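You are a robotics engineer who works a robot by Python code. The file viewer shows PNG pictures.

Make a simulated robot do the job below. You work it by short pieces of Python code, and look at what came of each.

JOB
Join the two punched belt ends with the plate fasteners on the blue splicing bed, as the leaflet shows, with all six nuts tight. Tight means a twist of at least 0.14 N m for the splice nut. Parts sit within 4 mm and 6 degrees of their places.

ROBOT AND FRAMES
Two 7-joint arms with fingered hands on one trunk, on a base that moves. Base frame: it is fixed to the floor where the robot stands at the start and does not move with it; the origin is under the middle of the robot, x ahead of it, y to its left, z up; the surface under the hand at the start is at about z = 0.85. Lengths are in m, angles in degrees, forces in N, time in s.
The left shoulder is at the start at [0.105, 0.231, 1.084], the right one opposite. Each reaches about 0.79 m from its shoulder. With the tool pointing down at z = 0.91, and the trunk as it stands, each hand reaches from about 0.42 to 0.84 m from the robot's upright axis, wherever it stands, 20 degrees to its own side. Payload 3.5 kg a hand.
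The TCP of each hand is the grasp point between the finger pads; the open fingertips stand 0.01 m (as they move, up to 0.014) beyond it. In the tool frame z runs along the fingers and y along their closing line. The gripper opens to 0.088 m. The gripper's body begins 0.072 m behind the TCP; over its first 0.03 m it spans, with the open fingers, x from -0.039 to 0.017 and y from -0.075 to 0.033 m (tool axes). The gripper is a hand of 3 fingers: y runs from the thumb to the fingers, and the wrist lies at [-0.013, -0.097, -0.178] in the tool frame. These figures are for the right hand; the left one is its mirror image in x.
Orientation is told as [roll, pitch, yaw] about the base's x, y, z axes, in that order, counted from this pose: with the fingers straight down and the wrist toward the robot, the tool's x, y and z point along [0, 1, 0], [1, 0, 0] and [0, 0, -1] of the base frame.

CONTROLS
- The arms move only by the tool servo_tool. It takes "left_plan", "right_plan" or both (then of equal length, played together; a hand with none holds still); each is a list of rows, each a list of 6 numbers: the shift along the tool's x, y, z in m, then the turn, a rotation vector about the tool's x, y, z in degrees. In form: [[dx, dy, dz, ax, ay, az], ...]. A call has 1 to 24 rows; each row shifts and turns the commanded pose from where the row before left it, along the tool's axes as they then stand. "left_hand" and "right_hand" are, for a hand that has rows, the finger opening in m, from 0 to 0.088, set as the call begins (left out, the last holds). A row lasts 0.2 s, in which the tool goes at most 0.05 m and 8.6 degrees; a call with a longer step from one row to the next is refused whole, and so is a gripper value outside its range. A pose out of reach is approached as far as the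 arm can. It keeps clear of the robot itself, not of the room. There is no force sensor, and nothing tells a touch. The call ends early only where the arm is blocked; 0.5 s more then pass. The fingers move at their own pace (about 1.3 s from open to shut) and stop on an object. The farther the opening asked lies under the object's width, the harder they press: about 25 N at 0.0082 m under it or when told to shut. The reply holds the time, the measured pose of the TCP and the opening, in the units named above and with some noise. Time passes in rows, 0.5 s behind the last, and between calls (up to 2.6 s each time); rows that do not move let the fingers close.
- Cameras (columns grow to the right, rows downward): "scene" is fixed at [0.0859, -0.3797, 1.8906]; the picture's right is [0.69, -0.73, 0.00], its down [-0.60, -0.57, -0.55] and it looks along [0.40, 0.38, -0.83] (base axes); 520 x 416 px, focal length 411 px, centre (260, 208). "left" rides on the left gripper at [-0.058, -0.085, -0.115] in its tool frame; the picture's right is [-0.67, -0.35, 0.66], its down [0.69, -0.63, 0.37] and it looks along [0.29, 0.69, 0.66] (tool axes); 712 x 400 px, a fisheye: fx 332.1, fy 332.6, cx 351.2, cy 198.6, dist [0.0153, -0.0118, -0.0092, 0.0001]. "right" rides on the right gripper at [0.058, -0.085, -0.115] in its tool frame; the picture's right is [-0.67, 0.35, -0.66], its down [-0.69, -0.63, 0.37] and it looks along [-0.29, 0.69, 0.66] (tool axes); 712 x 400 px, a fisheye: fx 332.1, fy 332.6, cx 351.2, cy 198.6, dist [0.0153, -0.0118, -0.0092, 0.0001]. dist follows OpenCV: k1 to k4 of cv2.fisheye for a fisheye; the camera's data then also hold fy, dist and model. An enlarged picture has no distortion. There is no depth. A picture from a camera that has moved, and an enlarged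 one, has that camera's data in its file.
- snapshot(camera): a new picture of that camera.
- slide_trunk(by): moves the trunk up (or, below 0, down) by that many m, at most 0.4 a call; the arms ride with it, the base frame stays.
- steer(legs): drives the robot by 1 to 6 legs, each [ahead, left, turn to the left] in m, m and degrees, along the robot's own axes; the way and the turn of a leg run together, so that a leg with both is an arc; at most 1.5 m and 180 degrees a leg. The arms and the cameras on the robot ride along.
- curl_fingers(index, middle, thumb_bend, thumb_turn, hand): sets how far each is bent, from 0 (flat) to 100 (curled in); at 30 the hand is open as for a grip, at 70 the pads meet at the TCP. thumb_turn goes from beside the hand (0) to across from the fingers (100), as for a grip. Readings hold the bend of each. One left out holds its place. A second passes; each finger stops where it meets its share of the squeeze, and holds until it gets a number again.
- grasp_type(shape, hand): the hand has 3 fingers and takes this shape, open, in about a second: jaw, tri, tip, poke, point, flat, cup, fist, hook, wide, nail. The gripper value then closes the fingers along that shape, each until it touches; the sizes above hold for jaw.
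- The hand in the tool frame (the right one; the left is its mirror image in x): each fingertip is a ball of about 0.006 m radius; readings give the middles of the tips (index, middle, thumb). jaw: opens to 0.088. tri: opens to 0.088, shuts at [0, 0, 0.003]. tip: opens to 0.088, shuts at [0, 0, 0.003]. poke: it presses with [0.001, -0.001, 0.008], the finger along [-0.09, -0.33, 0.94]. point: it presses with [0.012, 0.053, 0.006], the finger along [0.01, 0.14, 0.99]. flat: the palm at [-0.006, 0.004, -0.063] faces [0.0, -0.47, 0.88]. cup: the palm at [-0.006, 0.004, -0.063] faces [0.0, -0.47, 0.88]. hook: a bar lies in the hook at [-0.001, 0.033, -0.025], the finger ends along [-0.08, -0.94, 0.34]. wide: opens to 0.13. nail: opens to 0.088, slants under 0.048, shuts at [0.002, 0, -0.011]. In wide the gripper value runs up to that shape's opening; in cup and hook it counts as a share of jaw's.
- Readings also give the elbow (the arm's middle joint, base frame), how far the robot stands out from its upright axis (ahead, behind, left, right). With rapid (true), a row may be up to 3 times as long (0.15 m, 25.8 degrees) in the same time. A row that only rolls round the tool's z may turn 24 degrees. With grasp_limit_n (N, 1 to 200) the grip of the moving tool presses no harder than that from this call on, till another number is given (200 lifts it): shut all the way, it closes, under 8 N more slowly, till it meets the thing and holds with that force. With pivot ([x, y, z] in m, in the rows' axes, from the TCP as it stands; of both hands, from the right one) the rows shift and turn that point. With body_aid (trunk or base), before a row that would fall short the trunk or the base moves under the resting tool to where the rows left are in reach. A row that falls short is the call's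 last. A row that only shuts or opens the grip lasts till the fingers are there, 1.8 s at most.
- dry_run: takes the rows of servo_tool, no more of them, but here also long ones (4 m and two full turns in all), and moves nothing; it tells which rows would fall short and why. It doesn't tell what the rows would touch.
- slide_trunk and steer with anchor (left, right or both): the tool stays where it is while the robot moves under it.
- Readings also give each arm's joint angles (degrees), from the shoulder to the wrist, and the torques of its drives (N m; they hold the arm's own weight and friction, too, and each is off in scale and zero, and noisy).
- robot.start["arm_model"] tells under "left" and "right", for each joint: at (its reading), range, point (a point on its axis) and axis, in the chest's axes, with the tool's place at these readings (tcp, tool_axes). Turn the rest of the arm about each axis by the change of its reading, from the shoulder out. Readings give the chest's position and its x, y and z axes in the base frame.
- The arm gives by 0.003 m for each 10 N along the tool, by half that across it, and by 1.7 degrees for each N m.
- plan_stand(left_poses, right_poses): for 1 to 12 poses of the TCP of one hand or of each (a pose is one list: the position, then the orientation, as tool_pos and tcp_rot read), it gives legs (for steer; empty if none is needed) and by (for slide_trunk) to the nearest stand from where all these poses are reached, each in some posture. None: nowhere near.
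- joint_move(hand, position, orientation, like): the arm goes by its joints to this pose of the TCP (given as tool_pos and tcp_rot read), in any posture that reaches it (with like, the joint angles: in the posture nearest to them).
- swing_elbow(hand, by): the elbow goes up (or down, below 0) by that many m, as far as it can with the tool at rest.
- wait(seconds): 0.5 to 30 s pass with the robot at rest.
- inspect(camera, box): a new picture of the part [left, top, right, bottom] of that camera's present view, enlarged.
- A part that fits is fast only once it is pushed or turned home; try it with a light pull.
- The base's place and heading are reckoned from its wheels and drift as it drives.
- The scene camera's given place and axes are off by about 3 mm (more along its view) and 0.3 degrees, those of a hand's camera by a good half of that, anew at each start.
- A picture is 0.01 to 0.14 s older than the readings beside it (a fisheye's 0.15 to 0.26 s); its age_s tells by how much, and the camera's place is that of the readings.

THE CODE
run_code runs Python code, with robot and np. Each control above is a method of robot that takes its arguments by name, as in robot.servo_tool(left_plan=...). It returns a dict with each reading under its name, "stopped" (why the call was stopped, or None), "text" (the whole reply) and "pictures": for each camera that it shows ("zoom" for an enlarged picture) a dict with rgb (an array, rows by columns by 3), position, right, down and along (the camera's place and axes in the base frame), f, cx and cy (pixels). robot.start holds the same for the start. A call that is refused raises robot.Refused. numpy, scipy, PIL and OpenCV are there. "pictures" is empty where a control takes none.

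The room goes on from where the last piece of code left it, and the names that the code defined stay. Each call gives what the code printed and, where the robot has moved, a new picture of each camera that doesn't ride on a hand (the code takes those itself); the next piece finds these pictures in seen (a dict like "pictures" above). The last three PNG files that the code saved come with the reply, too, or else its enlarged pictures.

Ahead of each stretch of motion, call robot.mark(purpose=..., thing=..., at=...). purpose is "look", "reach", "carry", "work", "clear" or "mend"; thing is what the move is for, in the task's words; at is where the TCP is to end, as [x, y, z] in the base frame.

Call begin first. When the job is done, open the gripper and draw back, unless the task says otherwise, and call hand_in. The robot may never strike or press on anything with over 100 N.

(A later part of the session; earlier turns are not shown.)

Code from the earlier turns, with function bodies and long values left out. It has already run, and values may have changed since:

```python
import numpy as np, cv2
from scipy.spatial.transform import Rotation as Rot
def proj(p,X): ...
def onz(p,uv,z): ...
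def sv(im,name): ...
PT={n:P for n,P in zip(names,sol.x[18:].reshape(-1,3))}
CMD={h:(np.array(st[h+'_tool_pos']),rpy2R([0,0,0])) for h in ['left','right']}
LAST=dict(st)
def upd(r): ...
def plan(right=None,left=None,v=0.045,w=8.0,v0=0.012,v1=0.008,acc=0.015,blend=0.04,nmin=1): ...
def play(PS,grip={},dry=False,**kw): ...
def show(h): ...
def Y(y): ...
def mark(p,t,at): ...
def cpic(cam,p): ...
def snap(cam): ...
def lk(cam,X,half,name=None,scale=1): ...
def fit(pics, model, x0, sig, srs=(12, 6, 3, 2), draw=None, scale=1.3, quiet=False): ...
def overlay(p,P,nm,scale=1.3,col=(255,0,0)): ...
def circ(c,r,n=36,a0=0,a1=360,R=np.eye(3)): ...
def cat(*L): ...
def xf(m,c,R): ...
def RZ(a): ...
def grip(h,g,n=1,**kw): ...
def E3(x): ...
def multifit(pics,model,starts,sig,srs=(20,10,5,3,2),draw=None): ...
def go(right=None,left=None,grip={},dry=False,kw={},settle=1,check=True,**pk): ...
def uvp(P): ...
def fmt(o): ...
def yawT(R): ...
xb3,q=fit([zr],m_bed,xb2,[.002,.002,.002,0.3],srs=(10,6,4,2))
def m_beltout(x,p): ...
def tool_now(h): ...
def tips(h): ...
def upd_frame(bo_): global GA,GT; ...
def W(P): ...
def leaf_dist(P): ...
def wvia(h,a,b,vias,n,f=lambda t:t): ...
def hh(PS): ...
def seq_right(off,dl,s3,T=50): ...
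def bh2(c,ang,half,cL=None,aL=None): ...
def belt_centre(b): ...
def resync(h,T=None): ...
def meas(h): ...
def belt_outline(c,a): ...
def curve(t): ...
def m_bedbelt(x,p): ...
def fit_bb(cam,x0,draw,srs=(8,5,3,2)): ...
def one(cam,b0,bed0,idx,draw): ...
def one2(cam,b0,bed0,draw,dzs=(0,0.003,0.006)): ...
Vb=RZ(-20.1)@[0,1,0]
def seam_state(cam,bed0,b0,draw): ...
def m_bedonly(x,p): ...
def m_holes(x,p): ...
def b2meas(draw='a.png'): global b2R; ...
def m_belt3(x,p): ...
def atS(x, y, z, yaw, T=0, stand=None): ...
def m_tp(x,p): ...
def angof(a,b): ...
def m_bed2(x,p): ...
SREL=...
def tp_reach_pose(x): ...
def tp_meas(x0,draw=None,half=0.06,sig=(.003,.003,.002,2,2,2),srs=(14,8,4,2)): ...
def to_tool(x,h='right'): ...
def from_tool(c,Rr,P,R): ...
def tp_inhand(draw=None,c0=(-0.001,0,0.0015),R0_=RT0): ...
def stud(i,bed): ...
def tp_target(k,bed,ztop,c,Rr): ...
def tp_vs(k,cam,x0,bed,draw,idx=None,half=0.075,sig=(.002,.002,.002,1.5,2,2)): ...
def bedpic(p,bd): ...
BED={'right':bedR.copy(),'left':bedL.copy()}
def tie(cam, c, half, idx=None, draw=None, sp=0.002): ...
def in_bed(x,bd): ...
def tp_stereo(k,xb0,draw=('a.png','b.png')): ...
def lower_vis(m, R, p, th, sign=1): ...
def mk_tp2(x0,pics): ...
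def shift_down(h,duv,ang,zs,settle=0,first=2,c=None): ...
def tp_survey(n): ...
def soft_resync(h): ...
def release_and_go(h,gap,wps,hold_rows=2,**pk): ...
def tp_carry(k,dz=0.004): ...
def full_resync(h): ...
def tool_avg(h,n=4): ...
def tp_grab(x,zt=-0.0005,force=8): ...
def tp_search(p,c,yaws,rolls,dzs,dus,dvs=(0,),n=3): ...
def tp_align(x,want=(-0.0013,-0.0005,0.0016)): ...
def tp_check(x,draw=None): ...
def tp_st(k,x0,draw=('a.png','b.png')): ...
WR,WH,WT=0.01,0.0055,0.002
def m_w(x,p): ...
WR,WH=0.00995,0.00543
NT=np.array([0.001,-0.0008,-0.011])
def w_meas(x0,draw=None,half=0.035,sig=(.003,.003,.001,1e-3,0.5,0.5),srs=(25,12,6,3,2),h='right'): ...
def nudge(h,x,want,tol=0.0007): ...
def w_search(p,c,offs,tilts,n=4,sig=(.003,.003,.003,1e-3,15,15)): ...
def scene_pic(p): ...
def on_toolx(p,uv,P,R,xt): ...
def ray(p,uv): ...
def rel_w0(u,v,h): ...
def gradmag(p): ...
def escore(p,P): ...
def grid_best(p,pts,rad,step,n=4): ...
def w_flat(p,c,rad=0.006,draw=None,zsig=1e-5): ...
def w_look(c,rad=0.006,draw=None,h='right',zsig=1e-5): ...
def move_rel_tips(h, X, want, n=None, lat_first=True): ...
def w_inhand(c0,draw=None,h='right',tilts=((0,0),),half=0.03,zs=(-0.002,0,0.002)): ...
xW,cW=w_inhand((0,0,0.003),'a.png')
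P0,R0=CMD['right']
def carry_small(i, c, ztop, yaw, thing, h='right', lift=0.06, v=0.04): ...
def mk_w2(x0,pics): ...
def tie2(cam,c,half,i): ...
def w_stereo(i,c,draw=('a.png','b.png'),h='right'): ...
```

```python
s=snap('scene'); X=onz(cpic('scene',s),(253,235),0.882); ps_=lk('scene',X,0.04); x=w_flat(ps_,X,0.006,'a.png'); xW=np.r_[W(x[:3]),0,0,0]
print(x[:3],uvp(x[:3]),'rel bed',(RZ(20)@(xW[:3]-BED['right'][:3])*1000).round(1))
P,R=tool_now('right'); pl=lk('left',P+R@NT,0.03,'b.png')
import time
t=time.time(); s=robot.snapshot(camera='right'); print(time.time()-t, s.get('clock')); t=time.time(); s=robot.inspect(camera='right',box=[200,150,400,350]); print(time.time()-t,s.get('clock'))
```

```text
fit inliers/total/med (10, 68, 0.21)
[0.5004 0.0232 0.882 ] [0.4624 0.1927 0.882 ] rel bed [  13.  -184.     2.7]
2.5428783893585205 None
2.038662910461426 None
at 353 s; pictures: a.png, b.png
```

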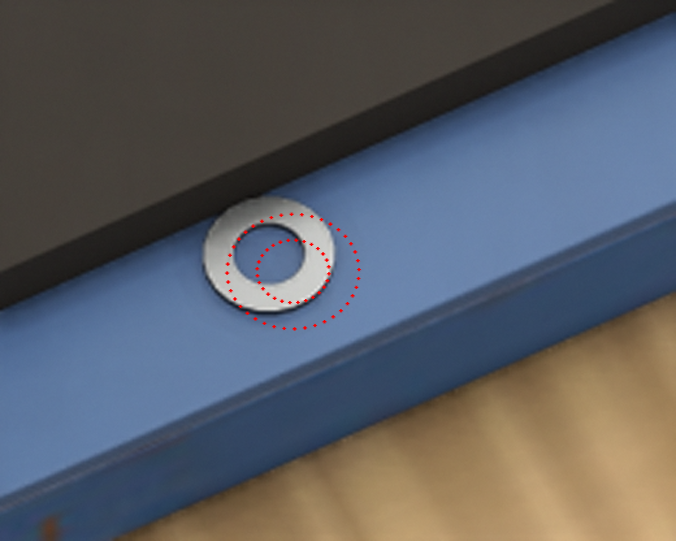

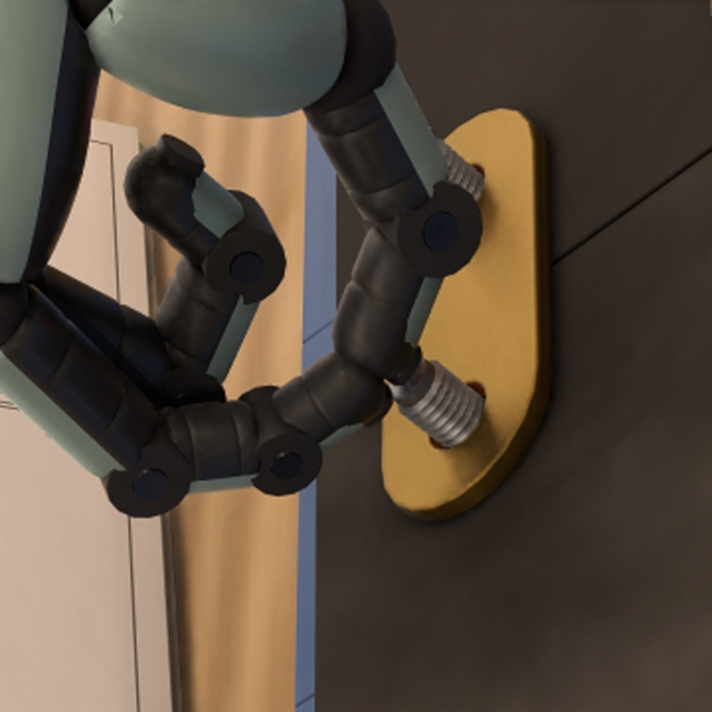

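```python
X=onz(ps_,(269/1.3,254/1.3),0.882); x=w_flat(ps_,X,0.0012,'a.png'); xW=np.r_[W(x[:3]),0,0,0]
print(x[:3],'rel bed',(RZ(-xb3[3])@(x[:3]-xb3[:3])*1000).round(1))
for uv,z in [((0,273),0.892),((590,0),0.892),((0,308),0.880),((676,14),0.880),((0,495),0.88),((676,205),0.88)]:
    print(uv,(RZ(-xb3[3])@(onz(ps_,np.array(uv)/1.3,z)-xb3[:3])*1000).round(1))
```

```text
fit inliers/total/med (53, 68, 0.2)
[0.5001 0.0279 0.882 ] rel bed [  11.  -181.3    1.7]
(0, 273) [ -28.7 -171.5   11.7]
(590, 0) [  72.2 -168.7   11.7]
(0, 308) [ -28.8 -170.6   -0.3]
(676, 14) [  86.6 -170.5   -0.3]
(0, 495) [ -42.4 -199.4   -0.3]
(676, 205) [  70.6 -200.6   -0.3]
at 353 s; pictures: a.png
```

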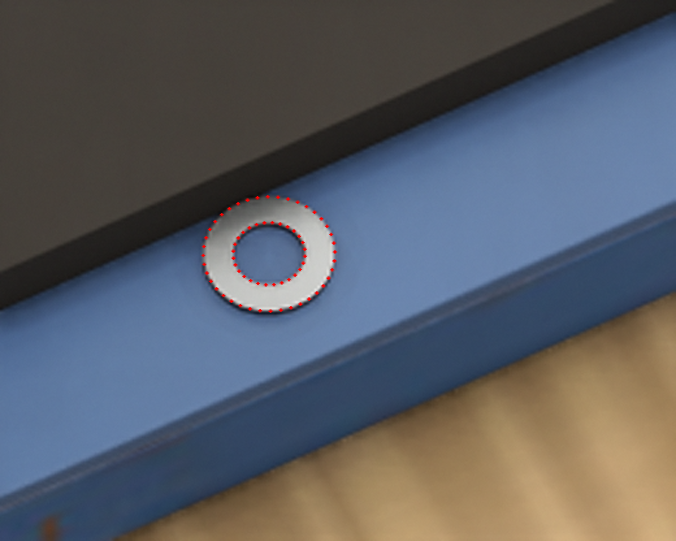

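```python
full_resync('right'); P0,R0=CMD['right']; R1=Y(-23)
xW[2]=0.8812
Pg=xW[:3]+[0,0,0.0085]-R1@NT-Vb*0.0007
mark('mend','washer',Pg)
go(right=[(P0+[0,0,0.025],R0),(Pg+[0,0,0.045],R1),(Pg,R1)],grip={'right':0.032},v=0.035,v0=0.01,v1=0.003,acc=0.009,blend=0.022,settle=0) if False else None
PS=plan([(P0+[0,0,0.025],R0),(Pg+[0,0,0.045],R1),(Pg,R1)],v=0.035,v0=0.01,v1=0.003,acc=0.009,blend=0.022)
assert 'short' not in play(PS,dry=True)['text']
play(PS,{'right':0.032}); show('right')
xW,p=w_look(xW[:3],0.004,None,zsig=0.001)
def ball_sil(p,c,r=0.006,n=30):
    d=np.array(c)-p['position']; d/=np.linalg.norm(d); a=np.cross(d,[0,0,1.]); a/=np.linalg.norm(a); b=np.cross(d,a)
    return circ(c,r,n,R=np.c_[a,b,d])
t=tips('right'); print(LAST['right_fingertips'])
overlay(p,np.vstack([m_w(xW,p)[0],ball_sil(p,t[0])[0],ball_sil(p,t[2])[0]]),'a.png')
```

```text
11 rows: ['every row is in reach']
right t 357.3 [0.4933, 0.0244, 0.8797] [-0.4, -0.1, -23.0] gap 0.0317 err [-0.9 -0.5  1. ] [-0.4   0.02  0.04]
fit inliers/total/med (47, 68, 0.11)
washer [0.4952 0.0252 0.8808] rel. tips [ 0.5  1.1 10. ]
[[0.0011, 0.0222, -0.0105], [-0.0078, -0.0022, -0.0401], [0.0013, -0.0221, -0.0114]]
at 358 s; pictures: scene, a.png
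```

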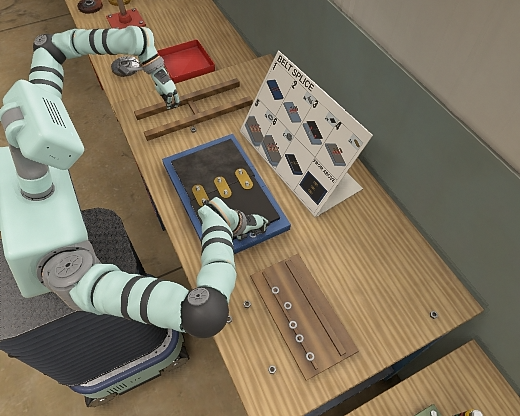

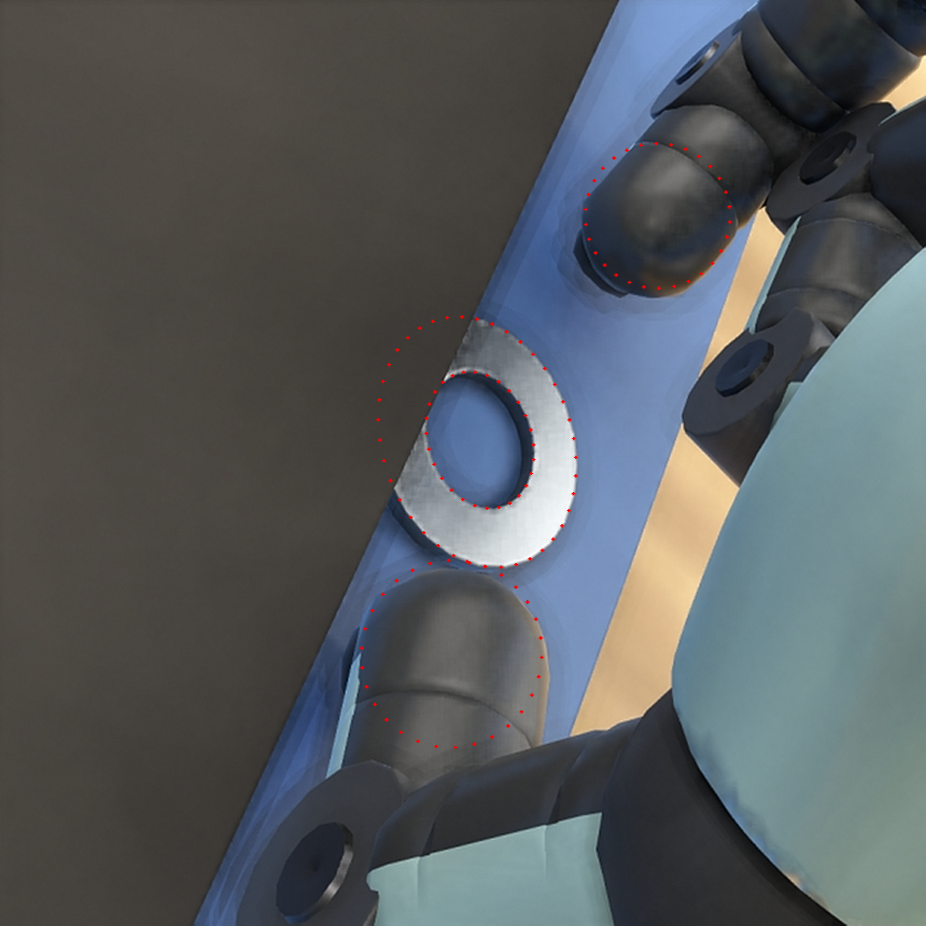

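```python
mark('mend','washer',xW[:3])
move_rel_tips('right',xW,(0.0003,0.0,0.0036),n=2)
P0,R0=CMD['right']
grip('right',0.0,n=2,grasp_limit_n=5)
play({'right':[(P0+[0,0,z],R0) for z in (0.003,0.007)]}); show('right'); print(LAST['right_fingertips'])
def zoom_tips(h='right',half=0.03):
    P,R=tool_now(h); return lk(h,P+R@NT,half),P,R
Z=[zoom_tips()]
r=upd(robot.servo_tool(right_plan=[[0]*6],grasp_limit_n=2)); show('right'); print(LAST['right_fingertips'])
Z.append(zoom_tips())
r=upd(robot.wait(seconds=4)); show('right'); print(LAST['right_fingertips'])
Z.append(zoom_tips())
sv(np.hstack([z[0]['rgb'][150:560,130:540] for z in Z]),'a.png')
```

```text
right t 359.7 [0.4961, 0.0228, 0.8755] [-0.5, -0.3, -22.9] gap 0.0196 err [-1.9 -1.3  2. ] [-0.5  -0.21  0.06]
[72.0, 93.0, 50.0, 100.0] [[0.0017, 0.0136, -0.0112], [-0.0085, -0.0032, -0.0405], [0.0021, -0.0161, -0.0118]]
right t 361.1 [0.4947, 0.0245, 0.8795] [-0.5, -0.2, -22.9] gap 0.014 err [-0.6 -0.3  1.3] [-0.38 -0.09  0.05]
[[0.0015, 0.0119, -0.0099], [-0.0079, -0.0025, -0.0452], [0.002, -0.0145, -0.0121]]
right t 361.5 [0.4948, 0.0246, 0.8794] [-0.4, -0.2, -22.9] gap 0.0139 err [-0.6 -0.   1.1] [-0.37 -0.09  0.06]
[[0.0015, 0.0119, -0.0099], [-0.0079, -0.0025, -0.0452], [0.002, -0.0145, -0.0121]]
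right t 365.6 [0.4949, 0.0249, 0.8793] [-0.5, -0.2, -22.9] gap 0.0 err [-0.4  0.2  1.1] [-0.38 -0.08  0.06]
[[0.0035, 0.002, -0.0093], [-0.0071, -0.0035, -0.0431], [0.0018, -0.0078, -0.0108]]
at 366 s; pictures: scene, a.png
```

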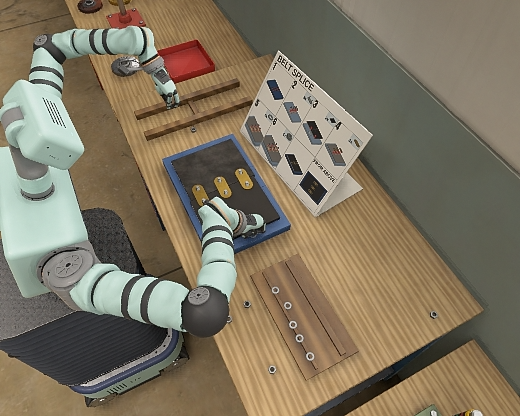

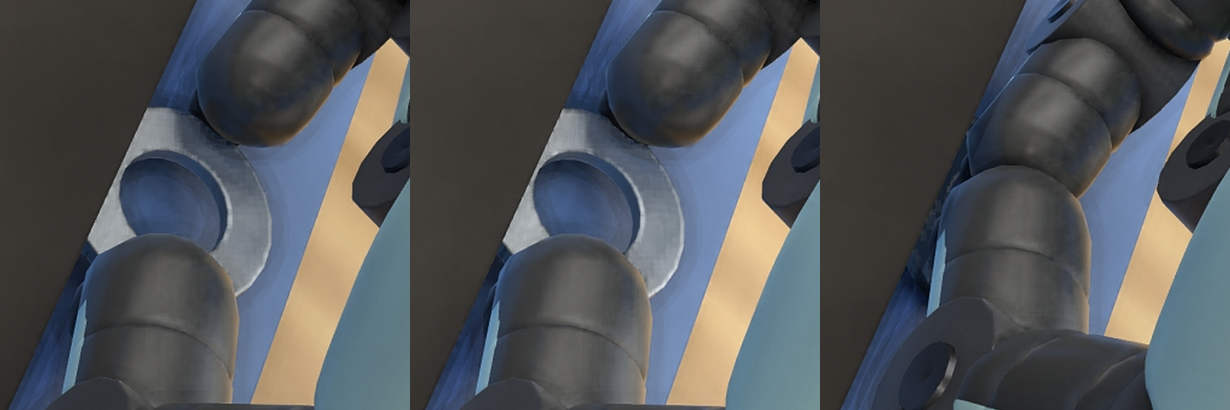

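```python
mark('mend','washer',CMD['right'][0])
grip('right',0.032,n=1,grasp_limit_n=5)
xW,p=w_look(np.r_[xW[:2],0.8808],0.006,'a.png',zsig=0.001)
print(LAST['right_fingertips'])
```

```text
right t 366.7 [0.4949, 0.0249, 0.8793] [-0.5, -0.2, -22.9] gap 0.0318 err [-0.4  0.2  1.1] [-0.38 -0.08  0.06]
[65.0, 93.0, 46.0, 100.0] [[0.0015, 0.0221, -0.0099], [-0.0073, -0.0028, -0.0399], [0.0014, -0.0224, -0.0121]]
fit inliers/total/med (44, 68, 0.13)
washer [0.4951 0.024  0.882 ] rel. tips [-1.6  0.4  9.4]
[[0.0015, 0.0221, -0.0099], [-0.0073, -0.0028, -0.0399], [0.0014, -0.0224, -0.0121]]
at 368 s; pictures: scene, a.png
```

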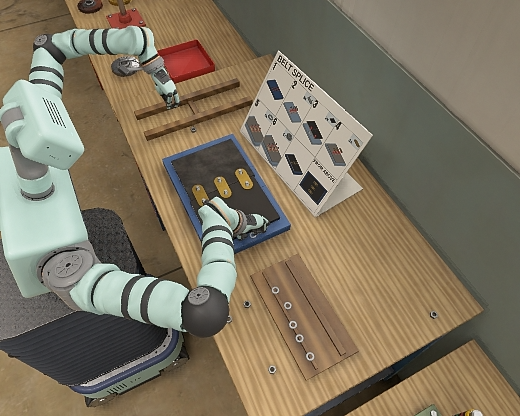

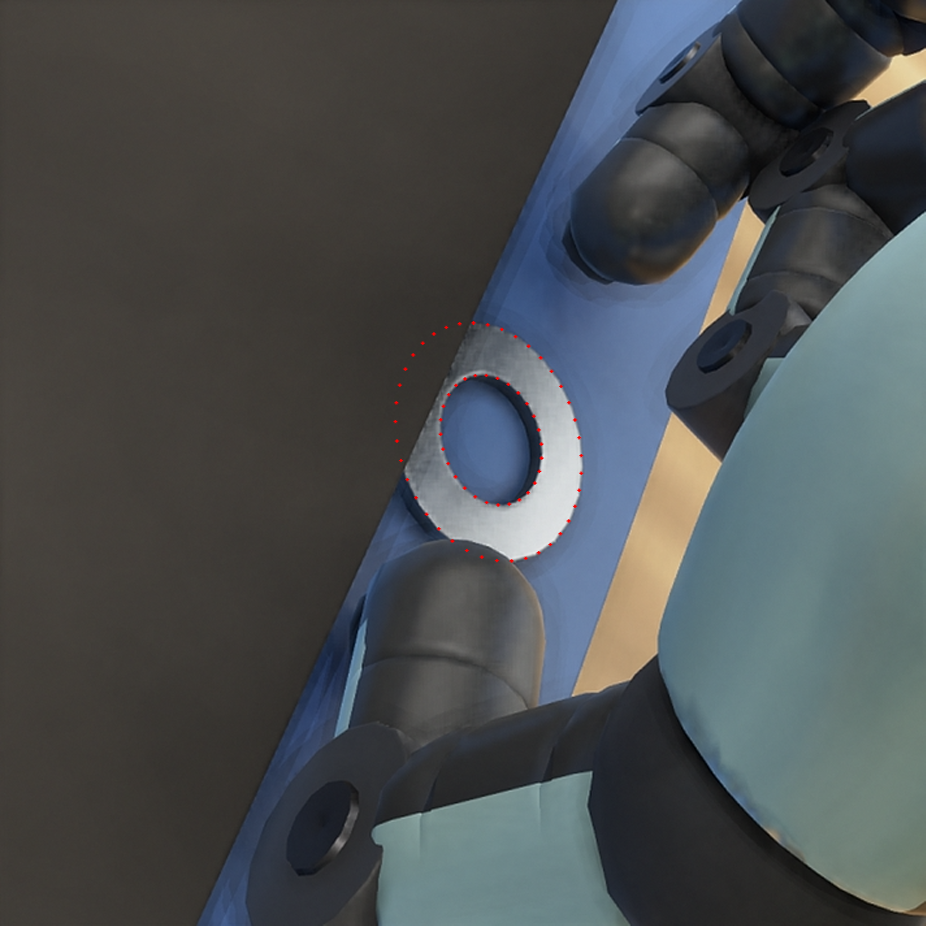

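```python
def half_resync(h,k=0.5):
    P,R=tool_now(h); R0=CMD[h][1]; e=Rot.from_matrix(R@R0.T).as_rotvec(); CMD[h]=(P,Rot.from_rotvec(e*k).as_matrix()@R0)
def w_pick(x,want=(0.0008,0.0,0.003),force=5):
    move_rel_tips('right',x,want,n=2); e0=tool_now('right')[0]
    grip('right',0.0,n=2,grasp_limit_n=force)
def w_place(i,c0,draw=('a.png','b.png')):
    if LAST['right_finger_gap']<0.010: raise RuntimeError('washer not in the hand')
    xw,e=w_stereo(i,c0,draw)
    assert np.abs(e[:2]).max()<0.005 and 0.002<e[2]<0.014, 'fit doubtful'
    dz=e[2]+0.028-0.0205; z1=max(0,e[2]-0.002-0.0025)
    zs=[z1*0.5,z1]+list(np.linspace(z1,dz,4)[1:])
    shift_down('right',-e[:2],0,zs)
    return e
half_resync('right',1.0); P0,R0=CMD['right']; CMD['right']=(P0,R0)
off0=CMD['right'][0]-tool_now('right')[0]
mark('mend','washer',xW[:3])
P,R=tool_now('right'); d=xW[:3]-(P+R@(NT+[0.0008,0,0.003])); R1=Y(yawT(R)[0])
play({'right':[(P0+d*[0.8,0.8,0.5],R1),(P0+d,R1)]})
grip('right',0.0,n=2,grasp_limit_n=5)
Z=[zoom_tips()]
cW=np.array([0.0008,-0.001,0.005]); P0,R0=CMD['right']; R2=Y(-12)
S=stud(4,BED['right']); S[2]=BED['right'][2]+0.028+0.008; Pt=S-R2@(NT+cW)
mark('carry','washer',Pt)
PS=plan([(P0+[0,0,0.028]-Vb*0.001,R0),(Pt-Vb*0.04+[0,0,0.003],R2),(Pt,R2)],v=0.03,v0=0.007,v1=0.006,acc=0.009,blend=0.012); print(len(PS['right']))
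play(PS); show('right'); print(LAST['right_fingertips'])
Z.append(zoom_tips())
sv(np.hstack([z[0]['rgb'][150:560,130:540] for z in Z]),'c.png')
e=w_place(4,cW)
Z.append(zoom_tips()); pl=lk('left',stud(4,BED['left']),0.04)
sv(np.hstack([z[0]['rgb'][150:560,130:540] for z in Z]+[pl['rgb'][150:560,130:540]]),'c.png')
```

```text
right t 372.8 [0.4946, 0.0221, 0.8745] [0.2, 0.2, -22.8] gap 0.0153 err [-0.1 -0.6  0. ] [ 0.3  -0.02 -0.02]
[73.0, 95.0, 50.0, 100.0] [[0.0025, 0.0118, -0.0109], [-0.0068, -0.0032, -0.0427], [0.0018, -0.0145, -0.0134]]
9
right t 375.3 [0.5365, 0.1733, 0.9085] [-0.1, 0.3, -12.1] gap 0.0033 err [ 0.4  0.4 -0.7] [ 0.05  0.26 -0.15]
[[0.0033, 0.0058, -0.0099], [-0.0072, -0.0024, -0.0411], [0.0019, -0.0101, -0.011]]
Traceback (most recent call last):
  File "code156", line 28, in <module>
    e=w_place(4,cW)
  File "code156", line 7, in w_place
    if LAST['right_finger_gap']<0.010: raise RuntimeError('washer not in the hand')
                                       ^^^^^^^^^^^^^^^^^^^^^^^^^^^^^^^^^^^^^^^^^^^^
RuntimeError: washer not in the hand
at 375 s; pictures: scene, c.png
```

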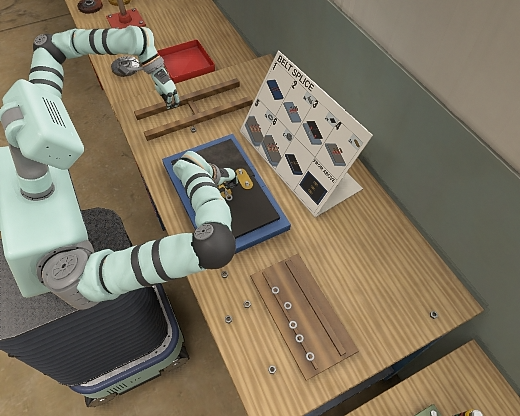

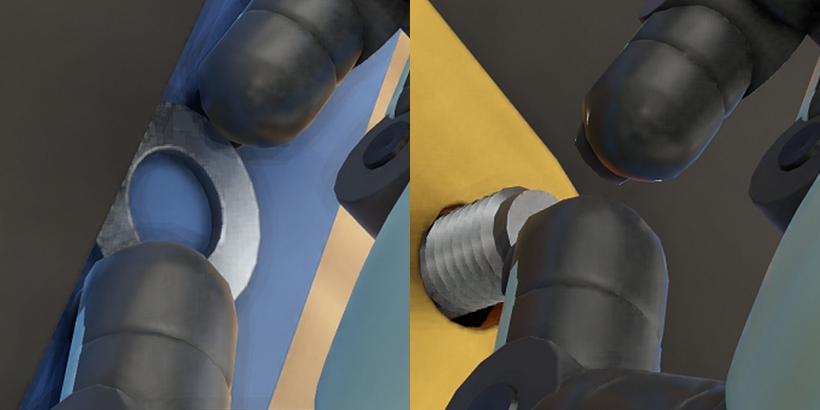

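```python
pl=lk('left',stud(4,BED['left'])-Vb*0.03,0.13,'b.png'); ps_=lk('scene',xb3[:3]-Vb*0.06,0.16,'c.png'); s=snap('right'); sv(s['rgb'],'a.png')
```

```text
at 378 s; pictures: b.png, c.png, a.png
```

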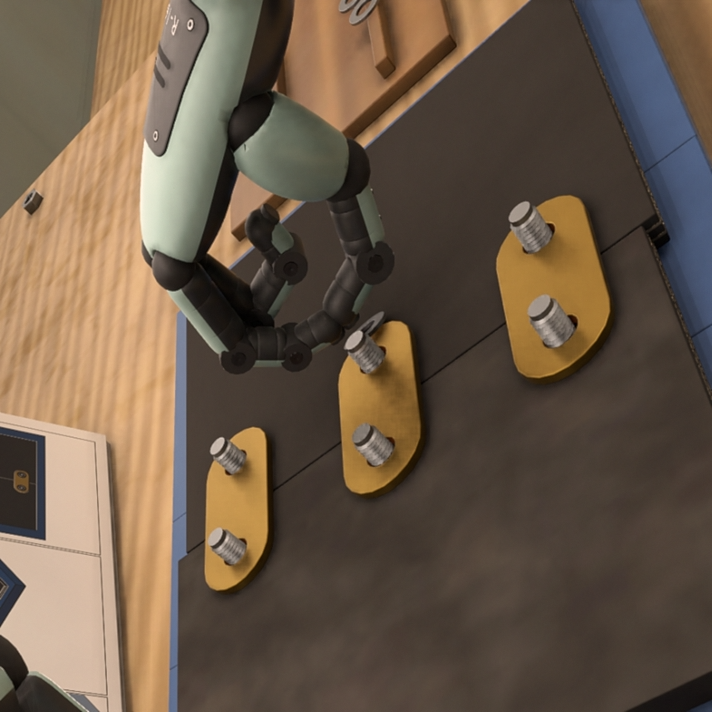

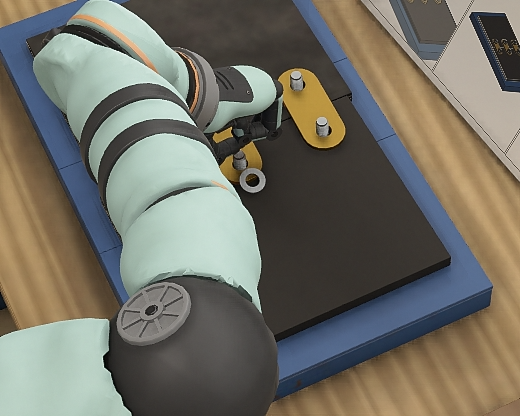

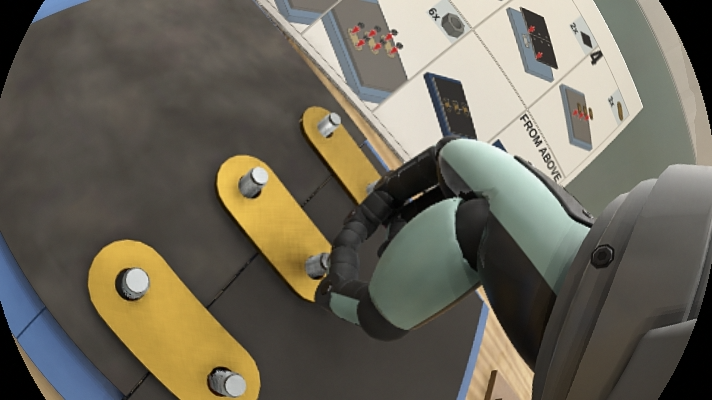

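```python
ps_=lk('scene',xb3[:3]-Vb*0.045+[0,0,0.015],0.04)
X=onz(cpic('scene',snap('scene')),(0,0),0.89) if False else None
c0=xb3[:3]+RZ(xb3[3])@[0.003,-0.047,0.0155]
best=[]
for tl in (0,10):
    x0=np.r_[c0,-20,tl,0]
    for d in grid_best(ps_,m_w(x0,ps_)[0],0.008,0.0003,n=6):
        x,q=fit([ps_],m_w,x0+np.r_[d,0,0,0],[.003,.003,1e-5,1e-4,3,3],srs=(4,2),quiet=True); best.append((q[0],x))
x=max(best,key=lambda t:t[0])[1]; overlay(ps_,m_w(x,ps_)[0],'c.png'); wb=RZ(-xb3[3])@(x[:3]-xb3[:3]); print(x,wb*1000)
```

```text
[  0.538    0.1606   0.8958 -20.      17.2514   1.8352] [  1.3893 -43.6412  15.5   ]
at 380 s; pictures: c.png
```

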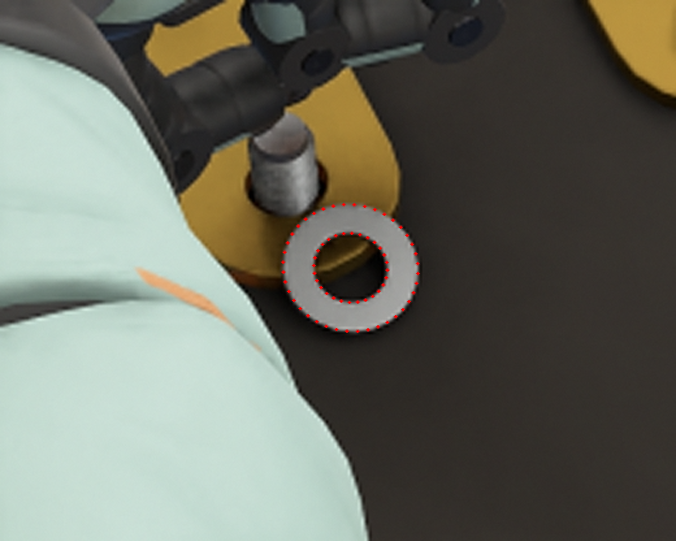

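```python
half_resync('right'); P0,R0=CMD['right']; R1=Y(-20)
bd=BED['right']; xW=np.r_[bd[:3]+RZ(bd[3])@[0.001,-0.0432,0.0168],-20,17,0]
Pg=xW[:3]+[0,0,0.007]-R1@NT
mark('mend','washer',Pg)
PS=plan([(np.r_[Pg[:2],P0[2]],R1),(Pg,R1)],v=0.008,v0=0.004,v1=0.003,acc=0.004,blend=0.006); print(len(PS['right']))
play(PS,{'right':0.032}); show('right')
def w_tilted(x0,draw=None,sig=(.002,.002,.002,1e-3,2,2),h='right'):
    p=lk(h,x0[:3],0.032); st_=[]
    m=mk_w2(x0,[p])
    for dz in (-0.0015,0,0.0015):
        x1=np.array(x0)+[0,0,dz,0,0,0]; st_+=[x1+np.r_[d,0,0,0] for d in grid_best(p,m(x1,p)[0],0.004,0.0003,n=2)]
    x,q=multifit([p],m,st_,sig,srs=(10,5,3,2),draw=[draw]); P,R=tool_now(h)
    print('washer',x,'rel. tips',((R.T@(x[:3]-P)-NT)*1000).round(1)); return x,p
xW,p=w_tilted(xW,'a.png'); pl=lk('left',xW[:3],0.04,'b.png'); print(LAST['right_fingertips'])
```

```text
5
right t 383.3 [0.5324, 0.1572, 0.8913] [-0.1, 0.0, -20.2] gap 0.0315 err [0.9 1.1 0.8] [ 0.2  -0.08 -0.2 ]
fit inliers/total/med (53, 82, 0.23)
washer [  0.5336   0.1577   0.8967 -20.      18.2938   1.9305] rel. tips [-1.4  0.6  7.3]
[[0.0008, 0.0219, -0.0096], [-0.007, -0.0028, -0.0387], [0.0013, -0.023, -0.0105]]
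at 385 s; pictures: scene, a.png, b.png
```

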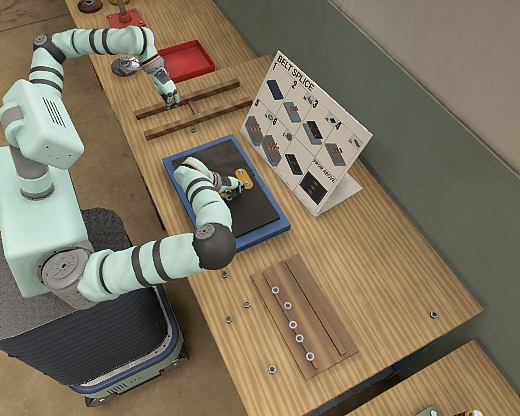

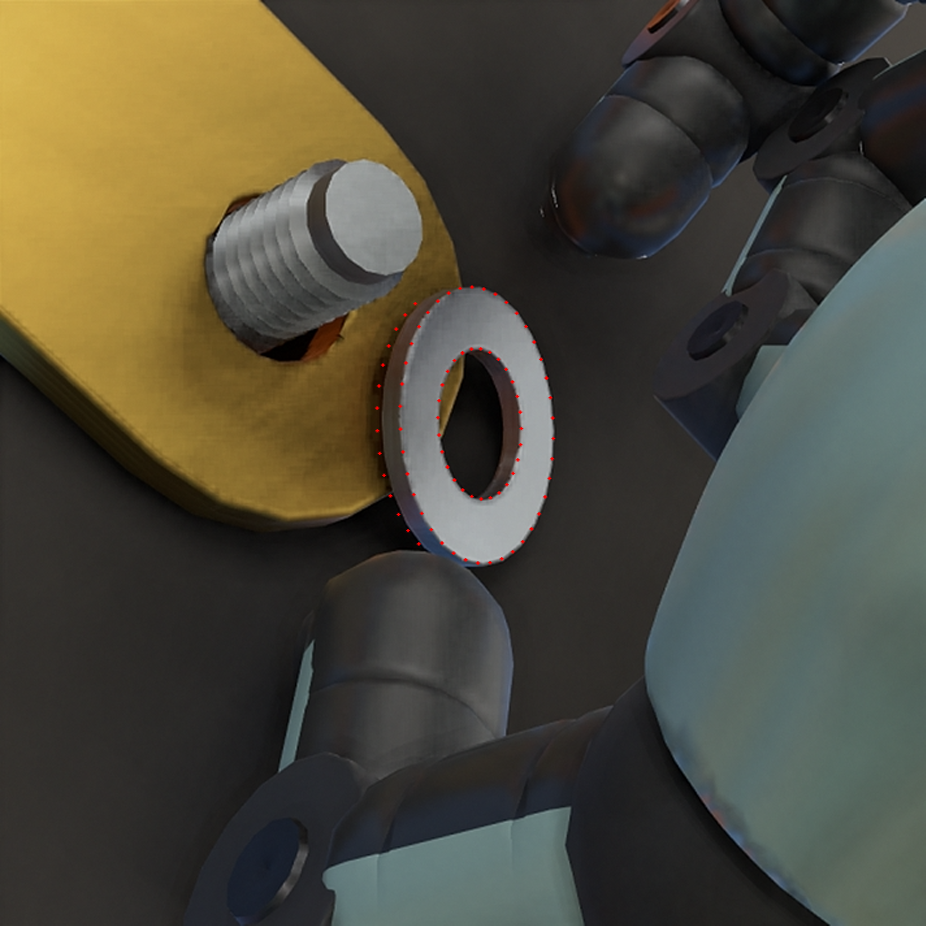

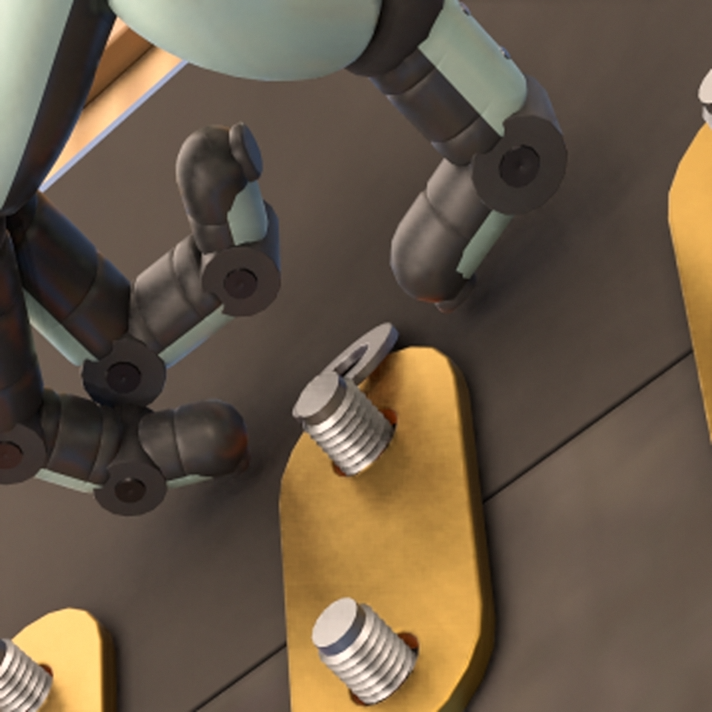

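```python
WT=0.0017
mark('mend','washer',xW[:3])
move_rel_tips('right',xW,(0.0002,0.0,0.0023),n=2)
Z=[zoom_tips()]
grip('right',0.0,n=1,grasp_limit_n=1.5)
Z.append(zoom_tips())
for k in range(3):
    g=LAST['right_finger_gap']
    if g<0.019: break
    r=upd(robot.servo_tool(right_plan=[[0]*6]*2)); show('right')
Z.append(zoom_tips()); print(LAST['right_fingertips'])
if 0.012<LAST['right_finger_gap']<0.0195:
    P0,R0=CMD['right']; play({'right':[(P0+[0,0,z],R0) for z in (0.002,0.005)]}); show('right'); print(LAST['right_fingertips'])
    Z.append(zoom_tips())
sv(np.hstack([z[0]['rgb'][150:560,130:540] for z in Z]),'c.png'); pl=lk('left',xW[:3],0.04,'b.png')
```

```text
right t 386.9 [0.5317, 0.1558, 0.8874] [-0.1, 0.1, -20.2] gap 0.016 err [-1.   0.4  0.1] [ 0.1  -0.1  -0.24]
[73.0, 94.0, 50.0, 100.0] [[0.0015, 0.0121, -0.0109], [-0.0075, -0.0029, -0.0417], [0.0015, -0.0157, -0.0115]]
[[0.0015, 0.0121, -0.0109], [-0.0075, -0.0029, -0.0417], [0.0015, -0.0157, -0.0115]]
right t 388.0 [0.5324, 0.1552, 0.8919] [-0.1, 0.0, -20.2] gap 0.0142 err [-0.2  1.2  0.5] [ 0.1  -0.15 -0.15]
[[0.0018, 0.0114, -0.0112], [-0.0075, -0.0031, -0.0419], [0.0024, -0.0148, -0.0126]]
at 389 s; pictures: scene, c.png, b.png
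```

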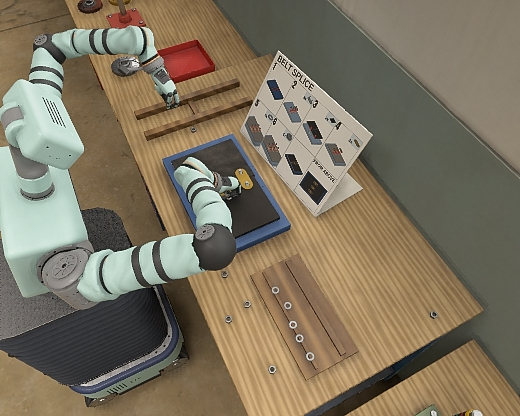

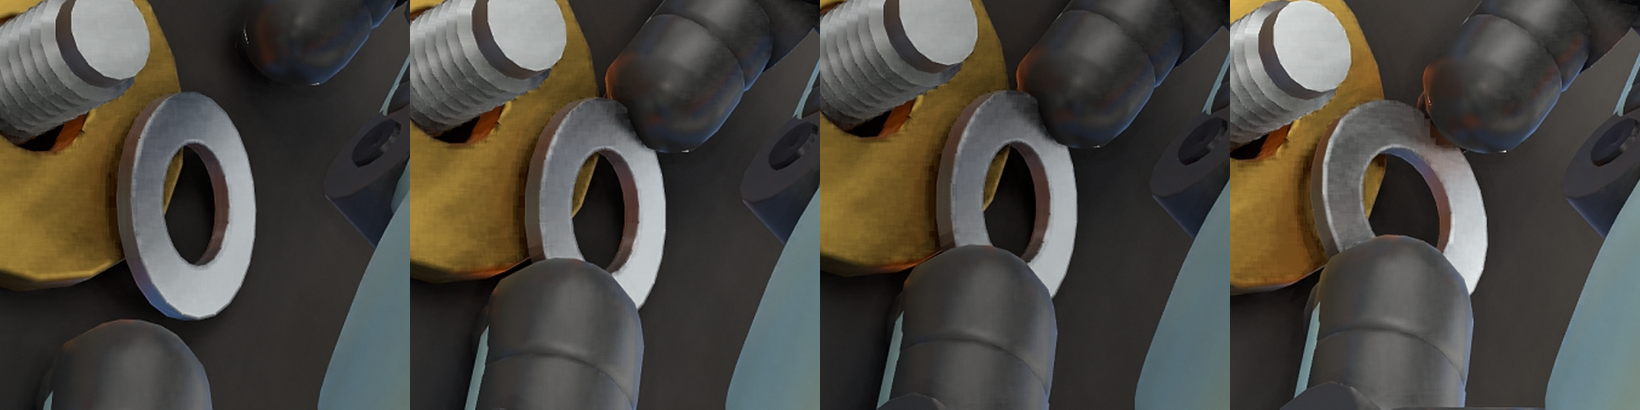

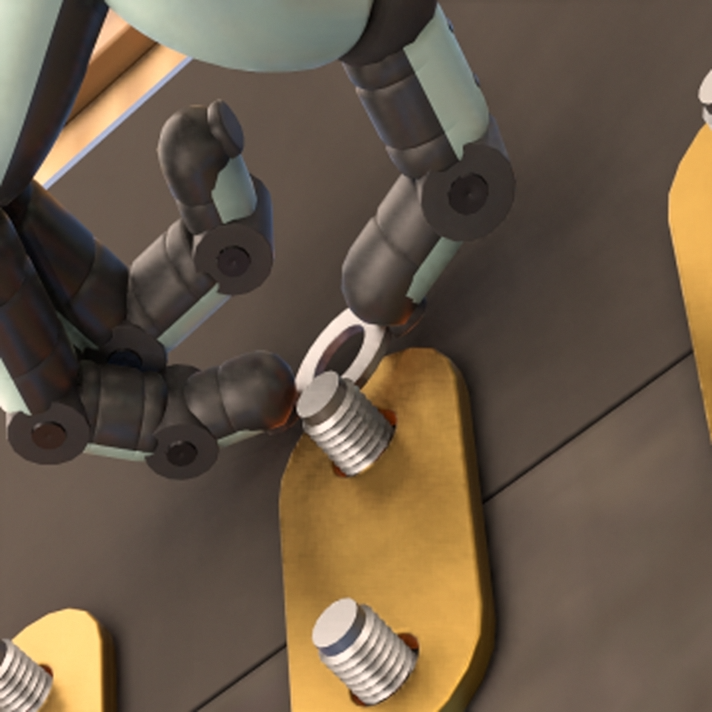

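```python
Z=[zoom_tips()]
xW,cW=w_inhand((0,-0.001,0.004),None,tilts=((0,0),(10,0)),zs=(-0.0015,0,0.0015))
P,R=tool_now('right'); P0,R0=CMD['right']
S=stud(4,BED['right']); S[2]=BED['right'][2]+0.028+0.006; d=S-xW[:3]; print(d)
ok=0.002<cW[2]<0.0065 and abs(cW[0])<0.003 and d[2]<0.017
if ok:
    mark('carry','washer',P0+d)
    play({'right':[(P0+d*np.array([a,a,b]),R0) for a,b in ((0,0.35),(0.1,0.8),(0.45,1),(0.85,1),(1,1))]}); show('right')
    Z.append(zoom_tips()); sv(np.hstack([z[0]['rgb'][150:560,130:540] for z in Z]),'c.png')
    e=w_place(4,cW)
    Z.append(zoom_tips())
pl=lk('left',stud(4,BED['left']),0.04)
sv(np.hstack([z[0]['rgb'][150:560,130:540] for z in Z]+[pl['rgb'][150:560,130:540]]),'c.png')
```

```text
fit inliers/total/med (33, 68, 0.24)
washer [  0.5303   0.1597   0.8989 -20.1514   1.8808   3.1217] rel. tips [ 1.5 -2.7  4.6]
[0.0068 0.0164 0.0144]
right t 393.4 [0.5397, 0.172, 0.9052] [-0.1, 0.0, -20.2] gap 0.0119 err [ 0.4 -0.3 -0.5] [ 0.16 -0.14 -0.1 ]
right tied [  0.5461   0.1993   0.8794 -19.9152] (85, 120, 0.31)
left tied [  0.5482   0.1996   0.8805 -20.0534] (92, 120, 0.26)
fit inliers/total/med (85, 164, 0.3)
washer-stud [ 1.  -1.3  5. ] tilt [1.7 3.6] (from the hand alone [ 1.  -1.5  4.9] )
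right t 398.8 [0.5378, 0.1744, 0.8932] [-0.1, 0.0, -20.2] gap 0.0119 err [-0.7  1.5  0.1] [ 0.12 -0.13 -0.01]
at 399 s; pictures: scene, a.png, b.png, c.png
```

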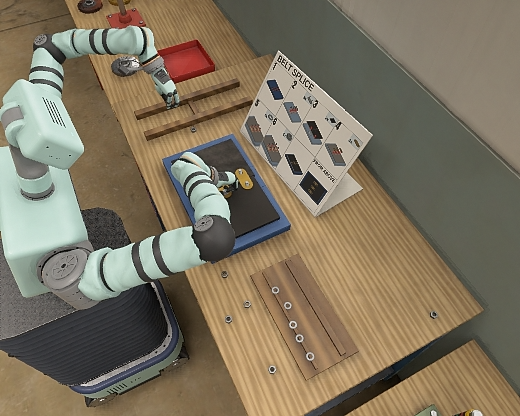

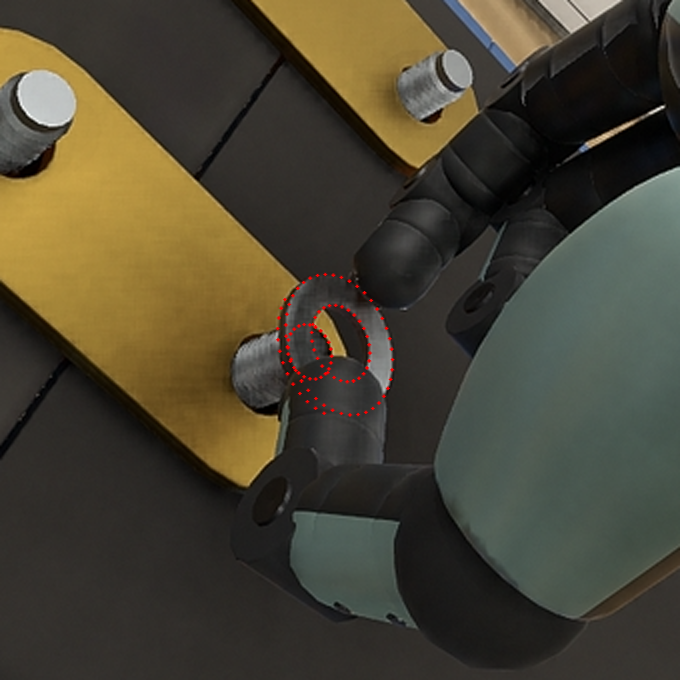

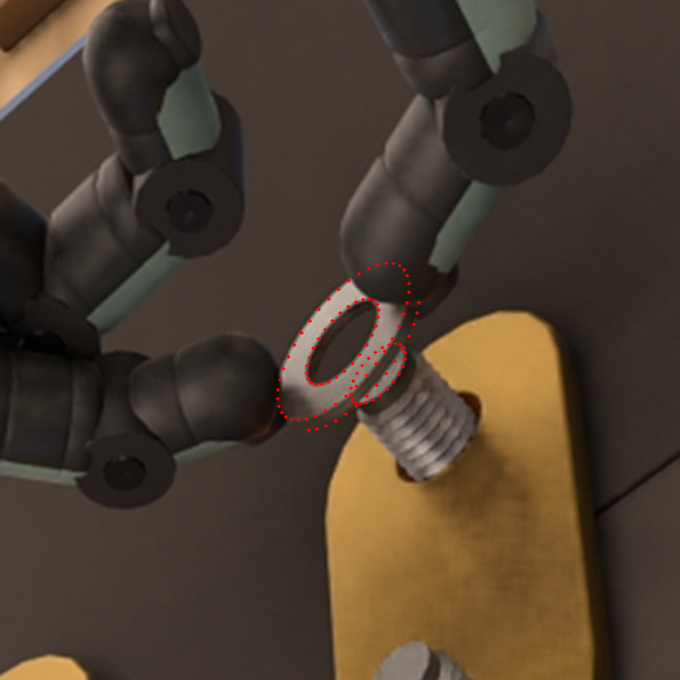

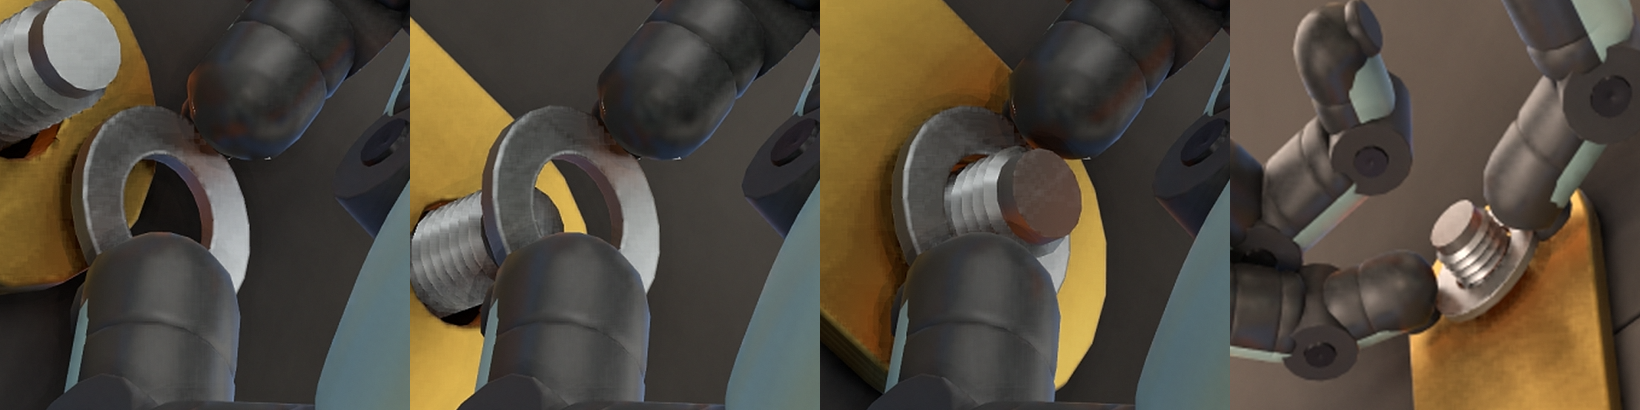

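```python
def w_reach(name,yaw=-20,above=0.008,dz=-0.0015):
    half_resync('right'); P0,R0=CMD['right']; R1=Y(yaw); w=W(PT[name])+[0,0,dz]
    Pg=w+[0,0,above]-R1@NT
    mark('reach','washer',Pg)
    release_and_go('right',0.032,[(P0+[0,0,0.04],Y(yawT(R0)[0])),(Pg+[0,0,0.06],R1),(Pg,R1)],v=0.045,v0=0.01,v1=0.003,acc=0.011,blend=0.03)
    return w_look(w,0.005,'a.png',zsig=0.001)
xW,p=w_reach('W2')
pl=lk('left',stud(4,BED['left']),0.06,'b.png')
```

```text
14 rows: ['every row is in reach']
right t 405.1 [0.4176, -0.1299, 0.8637] [0.0, 0.0, -20.2] gap 0.0317 err [-1.7 -1.8  0.4] [ 0.12  0.01 -0.17]
fit inliers/total/med (58, 68, 0.2)
washer [ 0.4202 -0.1301  0.8677] rel. tips [-0.4  2.7  8. ]
at 406 s; pictures: scene, a.png, b.png
```

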